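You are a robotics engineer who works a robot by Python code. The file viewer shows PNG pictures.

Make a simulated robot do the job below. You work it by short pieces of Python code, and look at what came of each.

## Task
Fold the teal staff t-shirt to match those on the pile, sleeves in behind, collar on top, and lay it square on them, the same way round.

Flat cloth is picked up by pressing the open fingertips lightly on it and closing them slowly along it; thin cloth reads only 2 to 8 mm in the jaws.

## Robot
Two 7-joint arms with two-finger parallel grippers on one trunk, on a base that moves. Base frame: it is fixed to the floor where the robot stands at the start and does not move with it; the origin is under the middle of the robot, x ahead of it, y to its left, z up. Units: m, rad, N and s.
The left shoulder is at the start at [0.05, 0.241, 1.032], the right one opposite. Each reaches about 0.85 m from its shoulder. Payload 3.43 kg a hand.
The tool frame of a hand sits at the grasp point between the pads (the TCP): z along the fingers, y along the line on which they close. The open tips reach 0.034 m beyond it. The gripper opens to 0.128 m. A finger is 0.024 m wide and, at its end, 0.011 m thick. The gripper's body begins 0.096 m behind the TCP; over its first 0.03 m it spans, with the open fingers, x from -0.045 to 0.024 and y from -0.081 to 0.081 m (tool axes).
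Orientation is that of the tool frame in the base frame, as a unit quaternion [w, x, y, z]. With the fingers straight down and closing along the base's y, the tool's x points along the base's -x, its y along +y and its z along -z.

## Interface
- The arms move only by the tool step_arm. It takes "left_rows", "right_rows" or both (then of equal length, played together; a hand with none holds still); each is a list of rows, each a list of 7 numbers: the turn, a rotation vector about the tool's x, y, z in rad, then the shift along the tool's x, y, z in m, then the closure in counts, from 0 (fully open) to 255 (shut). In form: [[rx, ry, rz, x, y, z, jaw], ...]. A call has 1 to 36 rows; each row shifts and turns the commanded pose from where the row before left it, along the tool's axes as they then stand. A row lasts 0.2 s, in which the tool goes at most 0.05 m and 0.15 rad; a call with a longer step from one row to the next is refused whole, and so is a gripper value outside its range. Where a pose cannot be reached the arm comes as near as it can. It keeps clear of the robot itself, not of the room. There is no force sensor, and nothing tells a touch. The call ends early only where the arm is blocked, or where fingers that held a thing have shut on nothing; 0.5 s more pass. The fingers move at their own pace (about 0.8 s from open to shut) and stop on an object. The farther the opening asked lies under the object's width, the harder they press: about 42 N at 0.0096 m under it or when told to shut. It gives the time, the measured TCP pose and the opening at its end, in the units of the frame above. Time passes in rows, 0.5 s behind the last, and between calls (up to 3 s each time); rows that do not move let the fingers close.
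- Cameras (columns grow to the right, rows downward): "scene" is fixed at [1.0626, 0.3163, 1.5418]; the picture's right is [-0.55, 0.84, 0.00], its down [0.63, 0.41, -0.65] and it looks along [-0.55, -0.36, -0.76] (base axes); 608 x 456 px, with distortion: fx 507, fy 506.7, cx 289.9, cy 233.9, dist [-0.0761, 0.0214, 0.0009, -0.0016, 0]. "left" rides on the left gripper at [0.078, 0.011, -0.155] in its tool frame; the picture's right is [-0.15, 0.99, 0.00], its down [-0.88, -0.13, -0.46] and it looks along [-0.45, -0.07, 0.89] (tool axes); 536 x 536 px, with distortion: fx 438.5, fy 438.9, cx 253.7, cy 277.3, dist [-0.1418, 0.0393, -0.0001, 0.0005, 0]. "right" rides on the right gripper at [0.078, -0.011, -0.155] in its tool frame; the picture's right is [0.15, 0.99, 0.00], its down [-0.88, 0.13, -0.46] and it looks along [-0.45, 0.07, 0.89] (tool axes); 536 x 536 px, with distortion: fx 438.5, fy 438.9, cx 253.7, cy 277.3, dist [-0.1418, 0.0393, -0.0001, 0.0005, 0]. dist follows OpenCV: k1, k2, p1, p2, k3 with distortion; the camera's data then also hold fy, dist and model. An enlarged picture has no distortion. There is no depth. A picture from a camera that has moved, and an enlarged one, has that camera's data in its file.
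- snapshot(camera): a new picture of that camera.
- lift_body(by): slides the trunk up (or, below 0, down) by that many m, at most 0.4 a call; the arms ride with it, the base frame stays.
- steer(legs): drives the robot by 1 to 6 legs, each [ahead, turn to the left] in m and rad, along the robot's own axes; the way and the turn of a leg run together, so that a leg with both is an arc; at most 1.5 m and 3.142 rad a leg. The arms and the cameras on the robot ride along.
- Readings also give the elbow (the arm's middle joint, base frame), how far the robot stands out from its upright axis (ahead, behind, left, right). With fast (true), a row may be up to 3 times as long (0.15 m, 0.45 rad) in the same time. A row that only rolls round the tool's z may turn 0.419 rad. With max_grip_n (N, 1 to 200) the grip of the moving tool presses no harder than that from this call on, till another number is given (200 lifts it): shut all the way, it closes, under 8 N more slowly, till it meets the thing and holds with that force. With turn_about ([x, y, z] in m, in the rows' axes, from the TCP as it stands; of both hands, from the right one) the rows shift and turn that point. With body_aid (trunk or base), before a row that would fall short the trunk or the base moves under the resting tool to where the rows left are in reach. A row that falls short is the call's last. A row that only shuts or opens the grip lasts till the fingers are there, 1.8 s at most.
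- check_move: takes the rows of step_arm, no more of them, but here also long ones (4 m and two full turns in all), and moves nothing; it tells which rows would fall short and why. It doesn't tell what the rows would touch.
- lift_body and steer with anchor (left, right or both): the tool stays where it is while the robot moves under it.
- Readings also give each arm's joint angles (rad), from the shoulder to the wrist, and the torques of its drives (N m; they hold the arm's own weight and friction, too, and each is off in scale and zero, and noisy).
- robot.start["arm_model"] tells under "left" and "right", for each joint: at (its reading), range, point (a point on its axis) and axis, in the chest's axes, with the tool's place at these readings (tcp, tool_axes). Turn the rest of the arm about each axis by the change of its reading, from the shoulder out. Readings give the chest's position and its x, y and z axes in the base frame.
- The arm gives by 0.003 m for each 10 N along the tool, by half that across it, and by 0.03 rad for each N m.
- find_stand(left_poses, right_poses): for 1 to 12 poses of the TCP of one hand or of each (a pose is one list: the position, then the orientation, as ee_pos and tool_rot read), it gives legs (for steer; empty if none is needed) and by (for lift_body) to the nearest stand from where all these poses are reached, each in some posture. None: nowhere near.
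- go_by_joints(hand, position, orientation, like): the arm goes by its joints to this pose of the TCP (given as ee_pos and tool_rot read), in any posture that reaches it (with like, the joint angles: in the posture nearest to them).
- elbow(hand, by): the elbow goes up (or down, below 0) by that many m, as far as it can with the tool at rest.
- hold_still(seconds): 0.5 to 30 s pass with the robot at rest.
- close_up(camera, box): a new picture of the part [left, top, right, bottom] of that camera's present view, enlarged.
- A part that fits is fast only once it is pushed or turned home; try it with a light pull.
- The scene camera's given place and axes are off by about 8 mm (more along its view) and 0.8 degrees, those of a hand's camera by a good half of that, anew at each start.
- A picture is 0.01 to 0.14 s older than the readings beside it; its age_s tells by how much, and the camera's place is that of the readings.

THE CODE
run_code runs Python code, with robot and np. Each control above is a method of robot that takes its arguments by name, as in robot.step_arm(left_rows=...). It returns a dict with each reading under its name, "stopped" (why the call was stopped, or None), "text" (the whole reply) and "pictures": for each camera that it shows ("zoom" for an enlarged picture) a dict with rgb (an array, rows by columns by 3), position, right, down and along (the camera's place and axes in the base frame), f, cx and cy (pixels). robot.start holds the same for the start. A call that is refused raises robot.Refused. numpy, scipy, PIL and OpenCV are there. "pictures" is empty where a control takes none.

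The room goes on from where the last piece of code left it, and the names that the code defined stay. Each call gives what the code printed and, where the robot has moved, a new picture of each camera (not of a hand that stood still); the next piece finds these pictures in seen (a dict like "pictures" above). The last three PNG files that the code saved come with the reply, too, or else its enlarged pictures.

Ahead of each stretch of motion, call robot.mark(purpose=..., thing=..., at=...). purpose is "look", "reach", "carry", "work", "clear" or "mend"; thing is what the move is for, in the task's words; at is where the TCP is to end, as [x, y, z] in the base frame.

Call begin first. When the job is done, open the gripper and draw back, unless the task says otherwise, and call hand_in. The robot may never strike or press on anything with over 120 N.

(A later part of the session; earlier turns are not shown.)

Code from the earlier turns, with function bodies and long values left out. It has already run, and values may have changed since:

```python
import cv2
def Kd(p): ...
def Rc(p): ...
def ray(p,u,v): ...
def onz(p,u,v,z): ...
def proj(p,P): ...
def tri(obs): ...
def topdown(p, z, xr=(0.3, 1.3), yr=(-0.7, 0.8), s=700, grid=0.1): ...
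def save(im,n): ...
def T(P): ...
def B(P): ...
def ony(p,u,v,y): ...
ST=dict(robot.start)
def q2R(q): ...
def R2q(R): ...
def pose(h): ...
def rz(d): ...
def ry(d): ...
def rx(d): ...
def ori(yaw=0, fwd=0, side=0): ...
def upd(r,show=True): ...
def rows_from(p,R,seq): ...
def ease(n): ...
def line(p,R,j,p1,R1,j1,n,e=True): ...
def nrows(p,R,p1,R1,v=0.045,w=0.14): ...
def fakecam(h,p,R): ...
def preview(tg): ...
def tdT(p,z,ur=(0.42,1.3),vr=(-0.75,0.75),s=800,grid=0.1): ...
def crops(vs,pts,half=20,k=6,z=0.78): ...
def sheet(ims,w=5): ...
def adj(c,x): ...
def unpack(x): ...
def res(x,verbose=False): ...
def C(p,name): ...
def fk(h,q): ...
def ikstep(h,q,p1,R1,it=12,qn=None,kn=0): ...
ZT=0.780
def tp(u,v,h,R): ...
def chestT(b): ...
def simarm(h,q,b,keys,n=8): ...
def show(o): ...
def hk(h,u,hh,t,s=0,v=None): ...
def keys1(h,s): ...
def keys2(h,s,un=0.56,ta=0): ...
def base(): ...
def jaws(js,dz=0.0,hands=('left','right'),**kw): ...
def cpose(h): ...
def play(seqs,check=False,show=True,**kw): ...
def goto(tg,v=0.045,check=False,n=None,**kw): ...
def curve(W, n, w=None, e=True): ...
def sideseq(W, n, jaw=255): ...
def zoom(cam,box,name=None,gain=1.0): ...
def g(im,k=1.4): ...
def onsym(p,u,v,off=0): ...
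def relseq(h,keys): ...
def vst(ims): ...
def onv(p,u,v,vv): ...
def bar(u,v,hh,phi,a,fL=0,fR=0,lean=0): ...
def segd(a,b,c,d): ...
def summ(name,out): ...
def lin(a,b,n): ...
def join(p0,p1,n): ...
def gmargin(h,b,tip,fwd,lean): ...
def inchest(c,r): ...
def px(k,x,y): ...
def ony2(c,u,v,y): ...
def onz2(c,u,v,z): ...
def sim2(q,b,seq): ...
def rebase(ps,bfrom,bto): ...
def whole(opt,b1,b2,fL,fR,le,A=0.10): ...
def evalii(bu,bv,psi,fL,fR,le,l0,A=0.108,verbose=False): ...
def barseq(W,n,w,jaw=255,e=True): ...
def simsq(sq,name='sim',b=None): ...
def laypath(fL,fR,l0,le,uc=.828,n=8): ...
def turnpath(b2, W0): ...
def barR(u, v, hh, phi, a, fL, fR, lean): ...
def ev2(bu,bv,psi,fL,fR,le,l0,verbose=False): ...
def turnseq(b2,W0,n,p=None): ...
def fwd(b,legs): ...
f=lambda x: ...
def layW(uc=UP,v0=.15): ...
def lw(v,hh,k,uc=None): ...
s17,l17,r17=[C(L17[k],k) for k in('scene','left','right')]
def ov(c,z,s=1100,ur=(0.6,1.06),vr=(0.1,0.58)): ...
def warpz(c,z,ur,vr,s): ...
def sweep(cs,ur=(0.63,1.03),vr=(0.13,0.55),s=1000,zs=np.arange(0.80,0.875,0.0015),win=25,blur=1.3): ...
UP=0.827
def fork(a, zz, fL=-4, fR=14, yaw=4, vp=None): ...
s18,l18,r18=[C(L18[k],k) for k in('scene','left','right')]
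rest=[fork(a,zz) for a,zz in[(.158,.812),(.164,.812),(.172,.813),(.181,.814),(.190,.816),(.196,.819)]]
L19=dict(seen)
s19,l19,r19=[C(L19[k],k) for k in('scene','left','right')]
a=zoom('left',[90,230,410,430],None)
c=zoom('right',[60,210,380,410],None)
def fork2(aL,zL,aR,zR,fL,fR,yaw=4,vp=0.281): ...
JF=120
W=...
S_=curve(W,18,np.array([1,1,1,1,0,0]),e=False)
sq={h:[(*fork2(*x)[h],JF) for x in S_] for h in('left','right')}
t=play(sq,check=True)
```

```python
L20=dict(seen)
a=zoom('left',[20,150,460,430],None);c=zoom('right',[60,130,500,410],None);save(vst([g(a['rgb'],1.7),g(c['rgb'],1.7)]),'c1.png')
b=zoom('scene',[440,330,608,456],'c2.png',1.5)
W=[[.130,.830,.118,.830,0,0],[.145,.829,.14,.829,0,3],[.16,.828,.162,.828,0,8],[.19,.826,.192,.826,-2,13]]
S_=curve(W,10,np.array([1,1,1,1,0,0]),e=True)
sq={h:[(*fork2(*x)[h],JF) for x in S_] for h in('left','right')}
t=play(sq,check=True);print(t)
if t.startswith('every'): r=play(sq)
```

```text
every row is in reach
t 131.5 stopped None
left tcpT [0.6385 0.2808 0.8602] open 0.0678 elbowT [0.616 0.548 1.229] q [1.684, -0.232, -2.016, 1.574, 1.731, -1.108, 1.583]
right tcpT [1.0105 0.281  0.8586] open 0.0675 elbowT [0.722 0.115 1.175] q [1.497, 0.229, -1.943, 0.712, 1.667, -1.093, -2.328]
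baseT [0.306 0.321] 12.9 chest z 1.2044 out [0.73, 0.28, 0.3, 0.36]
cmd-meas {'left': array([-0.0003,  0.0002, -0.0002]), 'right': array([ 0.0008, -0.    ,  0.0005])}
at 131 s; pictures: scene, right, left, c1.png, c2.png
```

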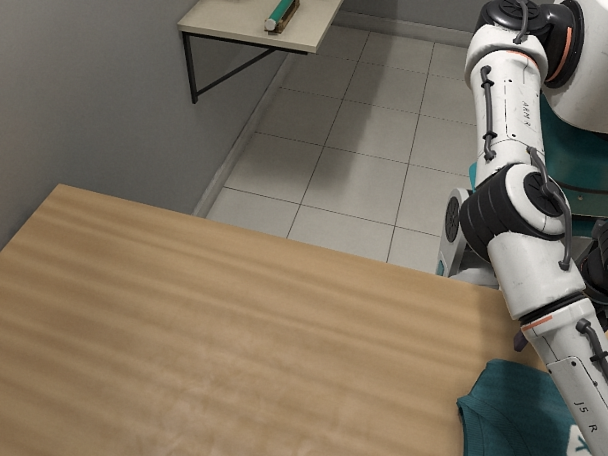

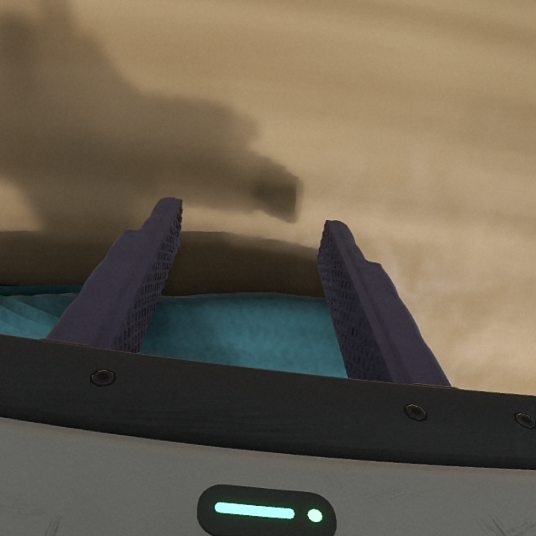

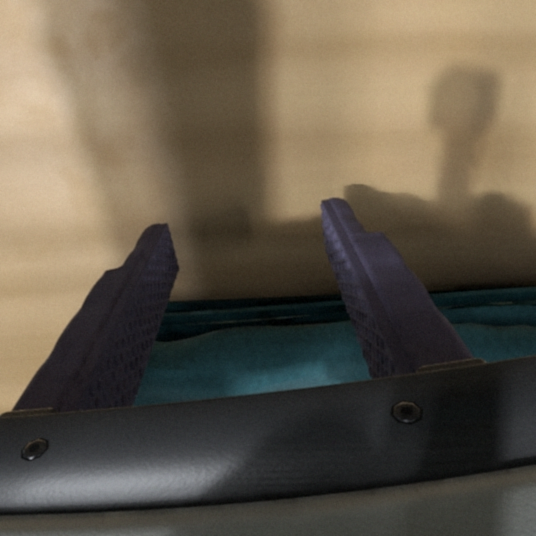

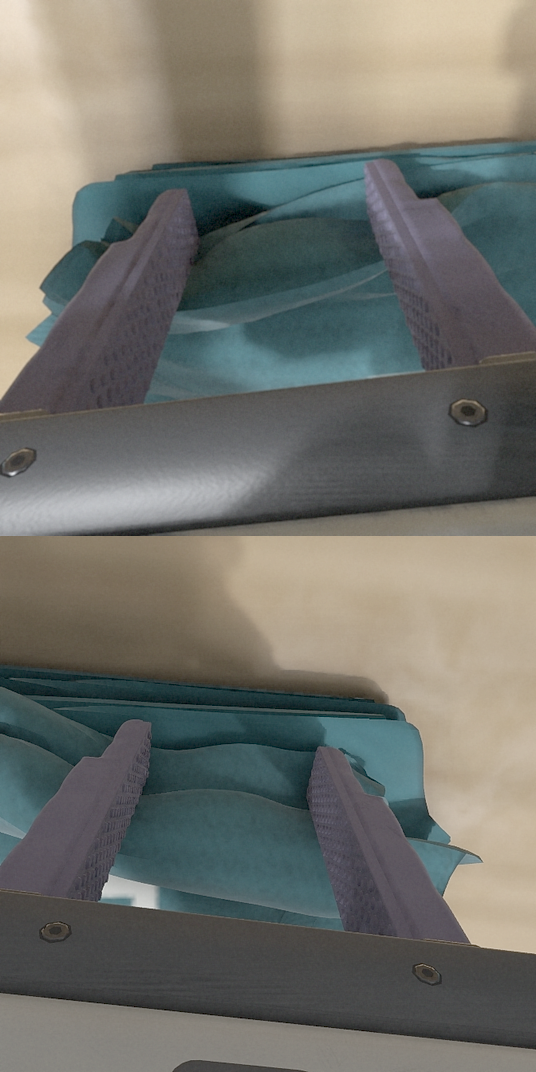

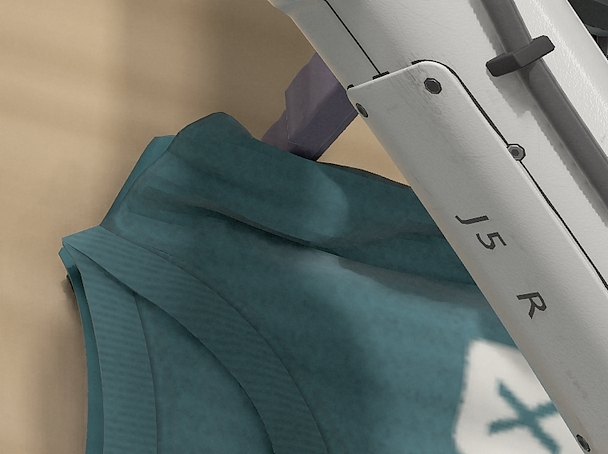

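```python
L21=dict(seen);s21,l21,r21=[C(L21[k],k) for k in('scene','left','right')]
for zz in(0.815,0.83):
    print(zz,'near',[T(onz(l21,*uv,zz)).round(3)[:2] for uv in[(160,341),(220,329),(290,324),(345,321),(460,322),(520,325)]])
    print(zz,'far',[T(onz(r21,*uv,zz)).round(3)[:2] for uv in[(322,297),(280,293),(230,292),(170,295),(70,293),(10,297)]])
print('corner',T(onz(s21,491,360,0.824)).round(3))
r20=C(L20['right'],'right');l20=C(L20['left'],'left')
print('pile far edge top',[T(onz(r20,*uv,0.816)).round(3) for uv in[(408,203),(300,195),(200,190)]],'low',[T(onz(r20,*uv,0.783)).round(3) for uv in[(385,183),(250,171),(50,155)]])
print('pile near edge top',[T(onz(l20,*uv,0.813)).round(3) for uv in[(82,220),(250,206)]])
a=zoom('left',[110,230,430,430],None);c=zoom('right',[40,210,360,410],None);save(vst([g(a['rgb'],1.8),g(c['rgb'],1.8)]),'c1.png')
b=zoom('scene',[440,330,608,456],'c2.png',1.5)
```

```text
0.815 near [array([0.697, 0.228]), array([0.692, 0.262]), array([0.691, 0.299]), array([0.692, 0.328]), array([0.698, 0.391]), array([0.704, 0.427])]
0.815 far [array([0.984, 0.241]), array([0.984, 0.263]), array([0.983, 0.289]), array([0.979, 0.321]), array([0.976, 0.375]), array([0.971, 0.409])]
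0.83 near [array([0.687, 0.233]), array([0.683, 0.264]), array([0.682, 0.298]), array([0.683, 0.325]), array([0.689, 0.383]), array([0.694, 0.416])]
0.83 far [array([0.988, 0.244]), array([0.989, 0.265]), array([0.987, 0.289]), array([0.984, 0.318]), array([0.981, 0.369]), array([0.976, 0.401])]
corner [0.674 0.202 0.824]
pile far edge top [array([0.961, 0.202, 0.816]), array([0.96 , 0.258, 0.816]), array([0.959, 0.307, 0.816])] low [array([0.962, 0.205, 0.783]), array([0.962, 0.283, 0.783]), array([0.964, 0.398, 0.783])]
pile near edge top [array([0.688, 0.2  , 0.813]), array([0.688, 0.283, 0.813])]
at 131 s; pictures: c1.png, c2.png
```

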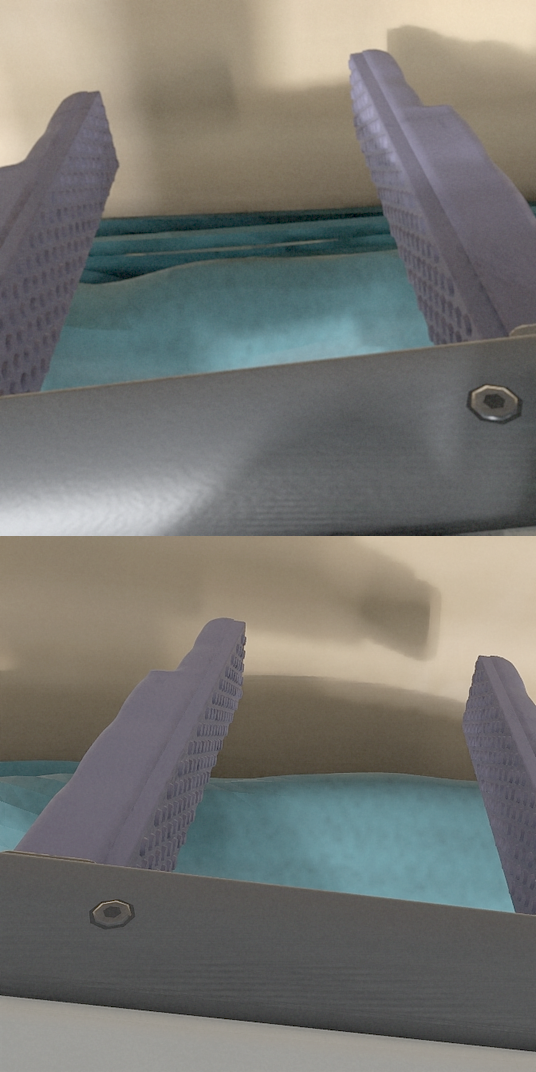

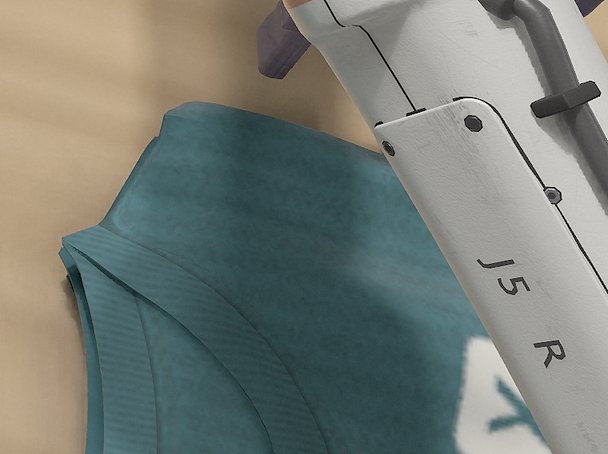

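```python
def farpush(a0,aend,z0=.826,a_start=.192,n=18,vp=0.277):
    W=[[a_start,z0,13],[a0+.008,.806,12.5],[a0-.003,.802,11.5],[a0-.011,.808,10],[.157,.820,7],[.150,.829,5],[.132,.830,2],[aend,.830,0]]
    S1=curve(W,n,np.array([1,1,0]),e=False)
    S2=curve([[aend,.830,0],[.135,.829,2],[.16,.828,8],[.188,.826,13]],10,np.array([1,1,0]),e=True)
    X=list(S1)+[S1[-1]]*2+list(S2)
    return {'right':[(*fork2(.19,.826,a,zz,-2,f,vp=vp)['right'],JF) for a,zz,f in X]}
sq=farpush(.174,.106)
t=play(sq,check=True);print(t)
if t.startswith('every'): r=play(sq)
```

```text
every row is in reach
t 137.7 stopped None
left tcpT [0.6387 0.2808 0.8603] open 0.0678 elbowT [0.615 0.548 1.229] q [1.684, -0.23, -2.016, 1.574, 1.731, -1.108, 1.581]
right tcpT [1.0067 0.2776 0.8589] open 0.0675 elbowT [0.722 0.105 1.174] q [1.494, 0.258, -1.913, 0.763, 1.621, -1.103, -2.302]
baseT [0.306 0.321] 12.9 chest z 1.2042 out [0.72, 0.28, 0.3, 0.37]
cmd-meas {'right': array([ 0.0006, -0.0006,  0.0002])}
at 138 s; pictures: scene, right
```

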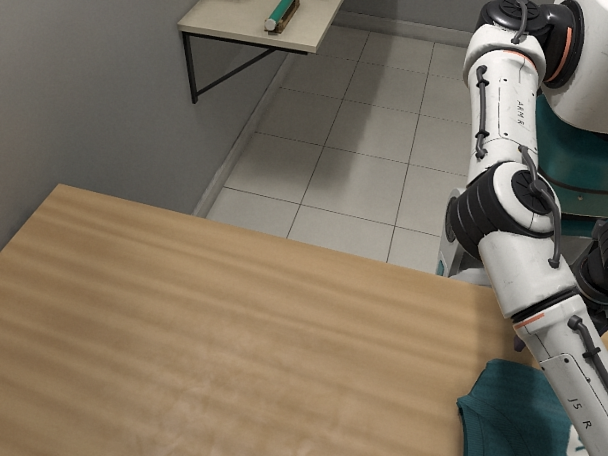

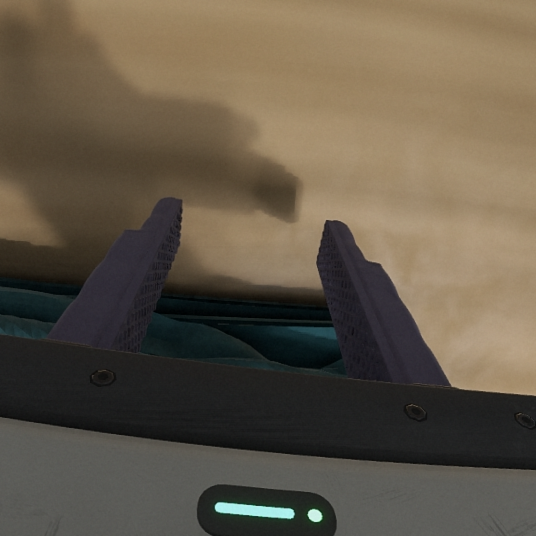

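```python
L22=dict(seen)
top=bar(UP,.36,.25,0,.125,4,15,4)
mid=fork2(.185,.90,.18,.90,0,14,vp=.29)
sq={h:line(*cpose(h),JF,*mid[h],80,3,e=False)+line(*mid[h],80,*top[h],0,6,e=False) for h in('left','right')}
simsq(sq);t=play(sq,check=True);print(t)
if t.startswith('every'):
    robot.mark(purpose='clear',thing='folded teal staff t-shirt on the pile',at=[float(x) for x in top['left'][0]])
    r=play(sq)
```

```text
sim d0.162 | l e0.000 marg0.20 q4min1.62 ch0.05 [ 2.   0.2 -1.7  1.7  1.9 -1.4  1.3] | r e0.000 marg0.54 q4min0.83 ch0.17 [ 1.9  0.2 -1.9  1.   1.7 -1.5 -2.1] Rv0.09 Lv0.66
every row is in reach
t 140.0 stopped None
left tcpT [0.6993 0.3626 1.0647] open 0.1275 elbowT [0.576 0.658 1.33 ] q [2.002, 0.154, -1.724, 1.702, 1.941, -1.354, 1.271]
right tcpT [0.9427 0.3625 1.0631] open 0.128 elbowT [0.708 0.134 1.296] q [1.894, 0.161, -1.887, 1.012, 1.719, -1.45, -2.119]
baseT [0.306 0.321] 12.9 chest z 1.2037 out [0.68, 0.28, 0.32, 0.34]
cmd-meas {'left': array([ 0.0004, -0.0002, -0.0009]), 'right': array([ 0.0005, -0.0002, -0.0003])}
at 140 s; pictures: scene, right, left
```

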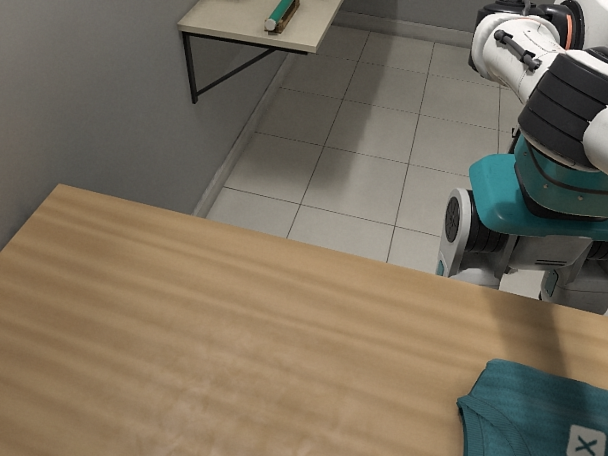

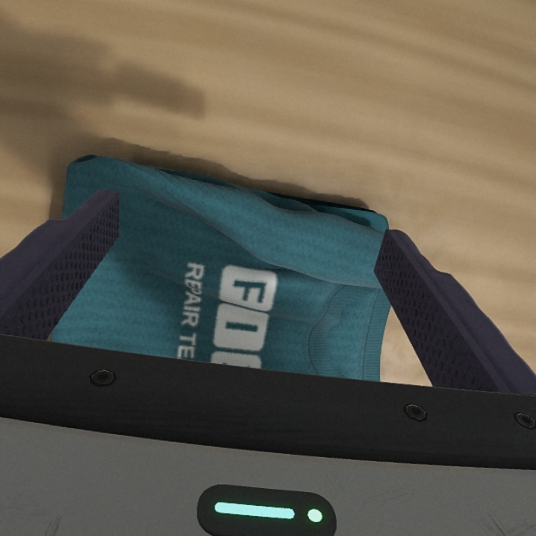

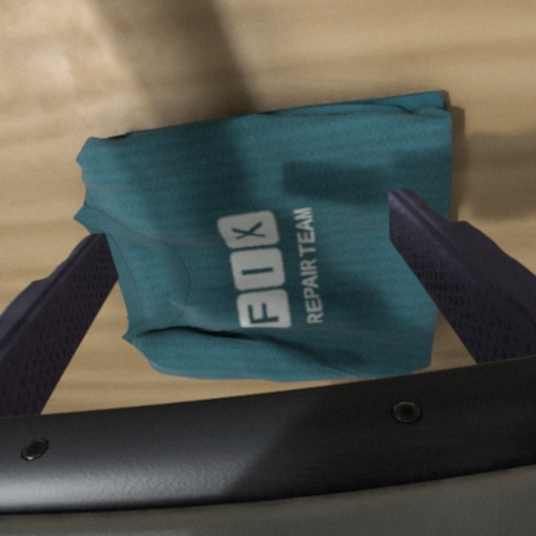

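```python
L23=dict(seen);s23,l23,r23=[C(L23[k],k) for k in('scene','left','right')]
PILE=np.array([[0.69,0.197],[0.74,0.178],[0.754,0.159],[0.83,0.18],[0.902,0.164],[0.961,0.20],[0.961,0.30],[0.955,0.513],[0.69,0.513]])
save(np.hstack([ov(c,0.84) for c in(l23,r23)]),'td1.png')
zl23=zoom('left',[100,230,330,410],'c1.png',1.5);zr23=zoom('right',[170,150,400,380],'c2.png',1.4)
```

```text
at 140 s; pictures: td1.png, c1.png, c2.png
```

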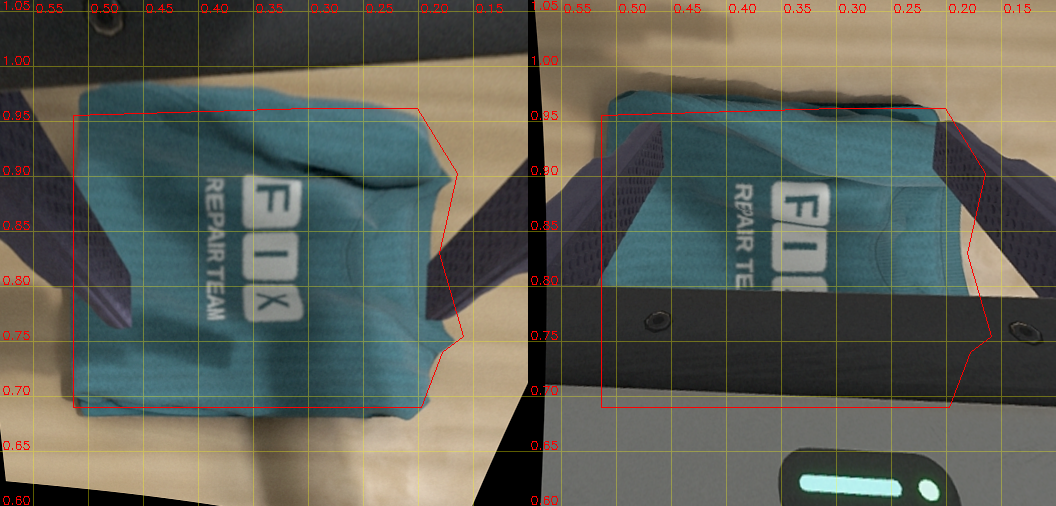

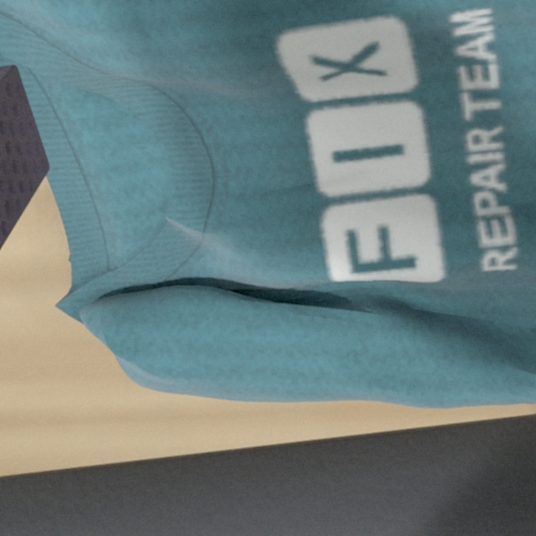

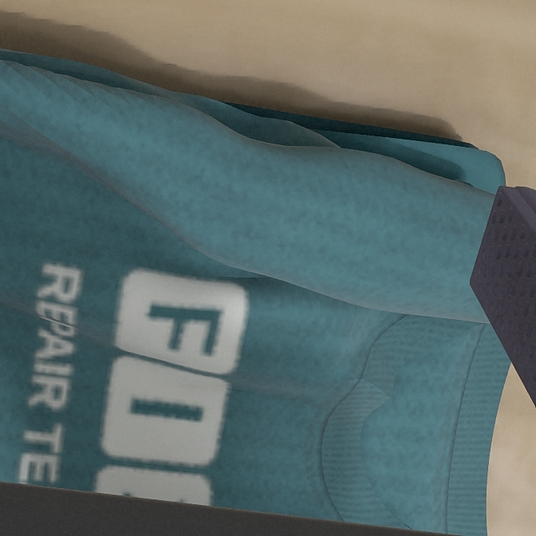

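```python
ur,vr=(0.78,1.0),(0.16,0.48)
Z,Q=sweep((zl23,zr23),ur=ur,vr=vr,s=1400,zs=np.arange(0.815,0.89,0.001),win=33,blur=1.6)
vs=np.arange(0.21,0.43,0.025);print('v    ',vs.round(3))
for u in np.arange(0.96,0.80,-0.012):
    i=int((ur[1]-u)*1400);print('%.3f'%u,' '.join(('%.3f'%Z[i,int((vr[1]-v)*1400)] if Q[i,int((vr[1]-v)*1400)]>0.4 else '  -  ') for v in vs))
for n,o in dict(Ftop=[(zl23,326,208),(zr23,234,370)],Fbot=[(zl23,436,196),(zr23,116,340)],Itop=[(zl23,307,110),(zr23,215,460)],collar=[(zl23,167,219),(zr23,392,392)],collar2=[(zl23,215,185),(zr23,321,440)],R=[(zl23,515,266),(zr23,44,264)]).items():
    X,e=tri(o);print(n,T(X).round(3),e)
for zz in(0.85,0.86,0.87): print(zz,'crest R',[T(onz(zr23,*uv,zz)).round(3)[:2] for uv in[(470,321),(380,308),(260,273),(150,210)]],'L',[T(onz(zl23,*uv,zz)).round(3)[:2] for uv in[(100,298),(190,285),(300,304),(400,313)]])
```

```text
v     [0.21  0.235 0.26  0.285 0.31  0.335 0.36  0.385 0.41 ]
0.960   -   0.835 0.876 0.843 0.845   -   0.867   -     -  
0.948   -   0.849 0.887 0.881 0.882   -   0.867   -     -  
0.936   -     -   0.887 0.881 0.881   -   0.847   -     -  
0.924   -     -   0.869 0.867 0.821 0.818 0.844   -     -  
0.912   -   0.824 0.868 0.851 0.853 0.857 0.863   -     -  
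0.900   -   0.842 0.848 0.851 0.853 0.832 0.847   -     -  
0.888   -   0.842 0.847 0.850 0.852 0.851 0.848   -     -  
0.876   -   0.842   -   0.849 0.850 0.851 0.832 0.830   -  
0.864 0.827 0.870   -   0.847 0.847 0.889 0.832 0.829   -  
0.852 0.827   -   0.843 0.838 0.875 0.889 0.831 0.828   -  
0.840 0.827 0.839 0.840 0.837 0.880 0.833 0.832 0.828   -  
0.828 0.827 0.826 0.823 0.834 0.833 0.833 0.833   -     -  
0.816 0.827 0.825 0.830 0.833 0.833 0.833 0.833 0.833   -  
0.804   -     -   0.830 0.833 0.833 0.833 0.833   -     -  
Ftop [0.857 0.309 0.839] [0.0023, 0.0023]
Fbot [0.862 0.359 0.83 ] [0.0014, 0.0014]
Itop [0.812 0.308 0.829] [0.0016, 0.0016]
collar [0.855 0.236 0.838] [0.0007, 0.0007]
collar2 [0.833 0.267 0.848] [0.0004, 0.0004]
R [0.894 0.392 0.845] [0.0006, 0.0006]
0.85 crest R [array([0.893, 0.213]), array([0.894, 0.252]), array([0.902, 0.305]), array([0.921, 0.352])] L [array([0.887, 0.199]), array([0.884, 0.243]), array([0.901, 0.292]), array([0.911, 0.338])]
0.86 crest R [array([0.895, 0.217]), array([0.896, 0.256]), array([0.904, 0.307]), array([0.923, 0.353])] L [array([0.88 , 0.204]), array([0.877, 0.247]), array([0.893, 0.295]), array([0.903, 0.339])]
0.87 crest R [array([0.897, 0.222]), array([0.898, 0.259]), array([0.906, 0.309]), array([0.924, 0.354])] L [array([0.872, 0.209]), array([0.87 , 0.251]), array([0.885, 0.298]), array([0.895, 0.34 ])]
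at 140 s; pictures: none, as the robot has not moved
```

```python
def rf(u,zz,f=3,vp=0.276,yaw=-7):
    R=ori(180+yaw,f);return tp(u,vp,zz-ZT,R),R
print([T(rf(.866,.853)[0]+rf(.866,.853)[1]@np.array([0.012,s*0.039,0.034])).round(3) for s in(-1,1)])
s=line(*cpose('right'),0,*rf(.866,.885),JF,6,e=False)
s+=[(*rf(*x),JF) for x in curve([[.866,.885],[.866,.862],[.870,.8535],[.90,.853],[.935,.854],[.952,.866],[.955,.90]],16,np.array([1,1]),e=False)]
s+=line(*s[-1],*top['right'],0,5,e=False)
simsq({'left':[(*cpose('left'),0)]*len(s),'right':s})
t=play({'right':s},check=True);print(t)
if t.startswith('every'):
    robot.mark(purpose='mend',thing='folded teal staff t-shirt: smooth the pleat at the far shoulder',at=[float(x) for x in rf(.935,.854)[0]])
    r=play({'right':s})
    L24={k:robot.snapshot(camera=k)['pictures'][k] for k in('left','right','scene')};s24,l24,r24=[C(L24[k],k) for k in('scene','left','right')]
    save(np.hstack([ov(c,0.835) for c in(l24,r24)]),'td1.png')
    zl24=zoom('left',[50,60,470,440],'c1.png',1.4);zr24=zoom('right',[150,150,410,390],'c2.png',1.4)
```

```text
[array([0.883, 0.313, 0.854]), array([0.873, 0.236, 0.853])]
sim d0.161 | l e0.000 marg0.55 q4min1.70 ch0.12 [ 2.   0.2 -1.7  1.7  1.9 -1.4  1.3] | r e0.000 marg0.56 q4min0.97 ch0.17 [ 1.9  0.2 -1.9  1.   1.7 -1.4 -2.1] Rv0.02 Lv0.66
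every row is in reach
t 146.0 stopped None
left tcpT [0.7003 0.3621 1.0638] open 0.1275 elbowT [0.576 0.657 1.33 ] q [1.998, 0.152, -1.724, 1.7, 1.937, -1.354, 1.271]
right tcpT [0.9434 0.362  1.0624] open 0.128 elbowT [0.709 0.133 1.296] q [1.892, 0.162, -1.888, 1.016, 1.717, -1.447, -2.115]
baseT [0.306 0.321] 12.9 chest z 1.2042 out [0.68, 0.28, 0.32, 0.34]
cmd-meas {'right': array([-0.0002,  0.0003,  0.0004])}
at 146 s; pictures: scene, td1.png, c1.png, c2.png
```

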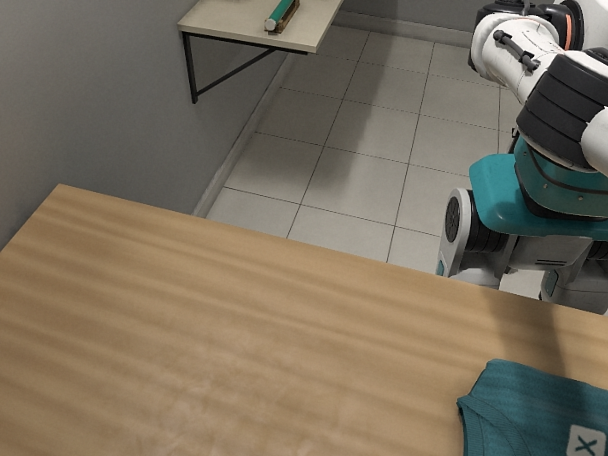

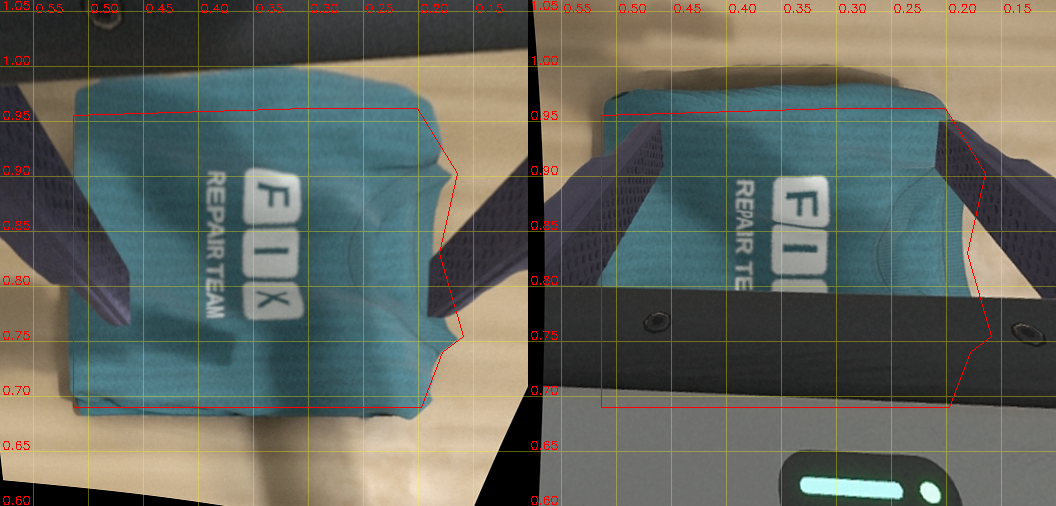

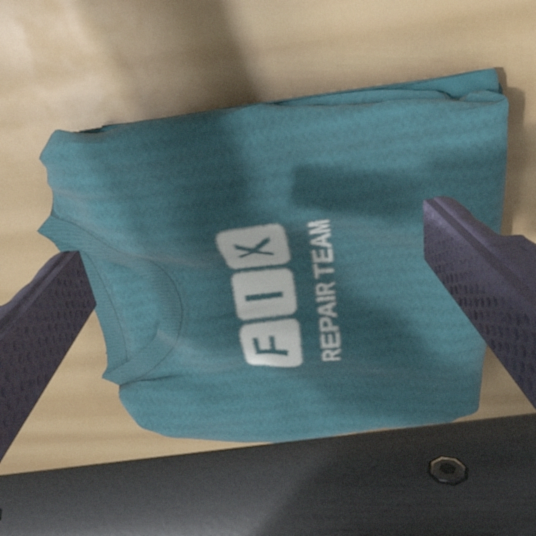

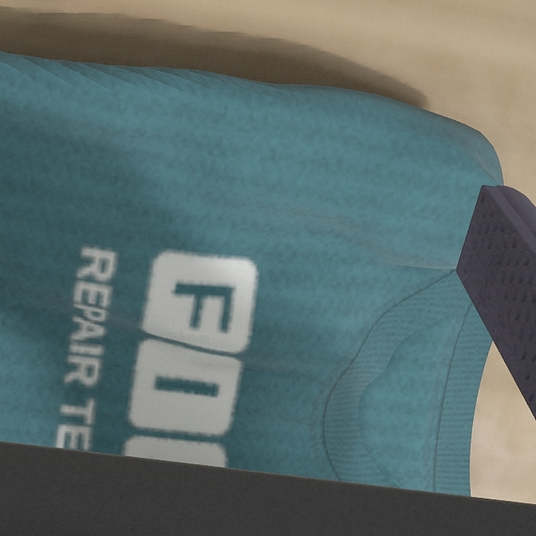

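```python
def outline(c,z,ur=(0.62,1.04),vr=(0.12,0.56),s=1000):
    im=tdT(c,z,ur=ur,vr=vr,s=s,grid=0).astype(float);m=(im[...,1]>im[...,0]*1.35)&(im[...,2]>im[...,0]*1.35)&(im[...,1]>25)
    m=cv2.morphologyEx(m.astype(np.uint8),cv2.MORPH_OPEN,np.ones((3,3),np.uint8))>0
    o={}
    for v in np.arange(0.21,0.52,0.03):
        i=np.where(m[:,int((vr[1]-v)*s)])[0]
        if len(i): o[round(v,2)]=(round(ur[1]-i.max()/s,3),round(ur[1]-i.min()/s,3))
    return o
print('cams',T(l24['position']).round(3),T(r24['position']).round(3))
ol,or_=outline(l24,0.828),outline(r24,0.828)
for v in ol: print(v,'near',ol[v][0],'far',or_.get(v,(0,0))[1])
zr=zoom('right',[40,110,300,300],'c1.png',1.5)
```

```text
cams [0.619 0.387 1.208] [0.975 0.384 1.239]
0.21 near 0.684 far 0.97
0.24 near 0.684 far 0.978
0.27 near 0.685 far 0.983
0.3 near 0.685 far 0.982
0.33 near 0.685 far 0.981
0.36 near 0.685 far 0.981
0.39 near 0.684 far 0.978
0.42 near 0.685 far 0.977
0.45 near 0.685 far 0.977
0.48 near 0.685 far 0.978
0.51 near 0.69 far 0.967
at 146 s; pictures: c1.png
```

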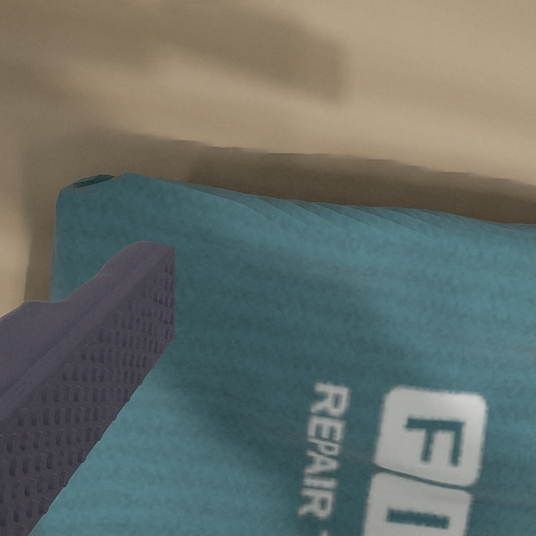

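```python
print('pile far edge, same pose',[T(onz(zr23,*uv,0.81)).round(3)[:2] for uv in[(495,155),(400,133),(300,115)]])
print('shirt far edge',[T(onz(zr24,*uv,0.828)).round(3)[:2] for uv in[(478,132),(400,101),(320,86),(200,71),(60,58)]])
print('collar tips',T(tri([(zl24,38,231),(s24,457,399)])[0]).round(3),T(onz(zl24,102,377,0.822)).round(3),'pile',[0.754,0.159],[0.902,0.164])
print('fold end',[T(onz(zl24,*uv,0.835)).round(3)[:2] for uv in[(508,100),(502,230),(478,408)]])
print('pile fold corner',T(onz(zl24,497,69,0.80)).round(3),'was 0.69,0.513')
print('pile neck tip now',T(onz(s24,456,405,0.8036)).round(3))
b=zoom('scene',[440,330,608,456],'c2.png',1.5);a=zoom('left',[60,90,220,250],'c1.png',1.5)
```

```text
pile far edge, same pose [array([0.961, 0.2  ]), array([0.964, 0.245]), array([0.966, 0.29 ])]
shirt far edge [array([0.974, 0.211]), array([0.983, 0.251]), array([0.984, 0.291]), array([0.983, 0.347]), array([0.979, 0.41 ])]
collar tips [0.755 0.157 0.824] [0.911 0.163 0.822] pile [0.754, 0.159] [0.902, 0.164]
fold end [array([0.704, 0.516]), array([0.797, 0.52 ]), array([0.974, 0.512])]
pile fold corner [0.69  0.519 0.8  ] was 0.69,0.513
pile neck tip now [0.754 0.16  0.804]
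at 146 s; pictures: c2.png, c1.png
```

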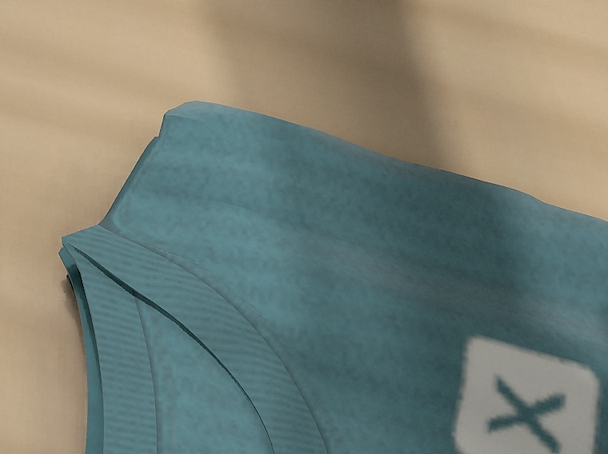

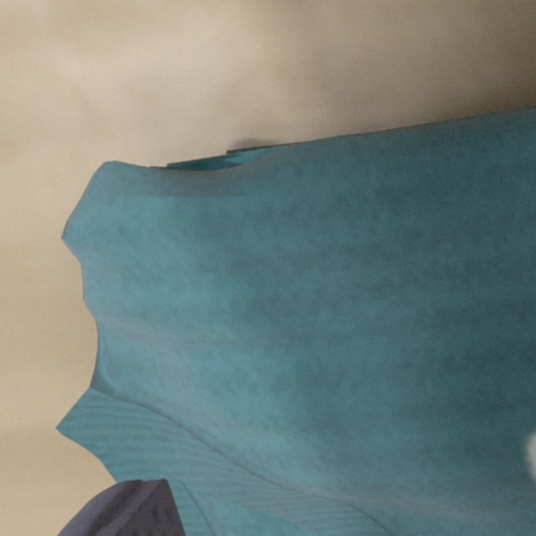

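Request:
hand_in()

```text
Handed in.
```

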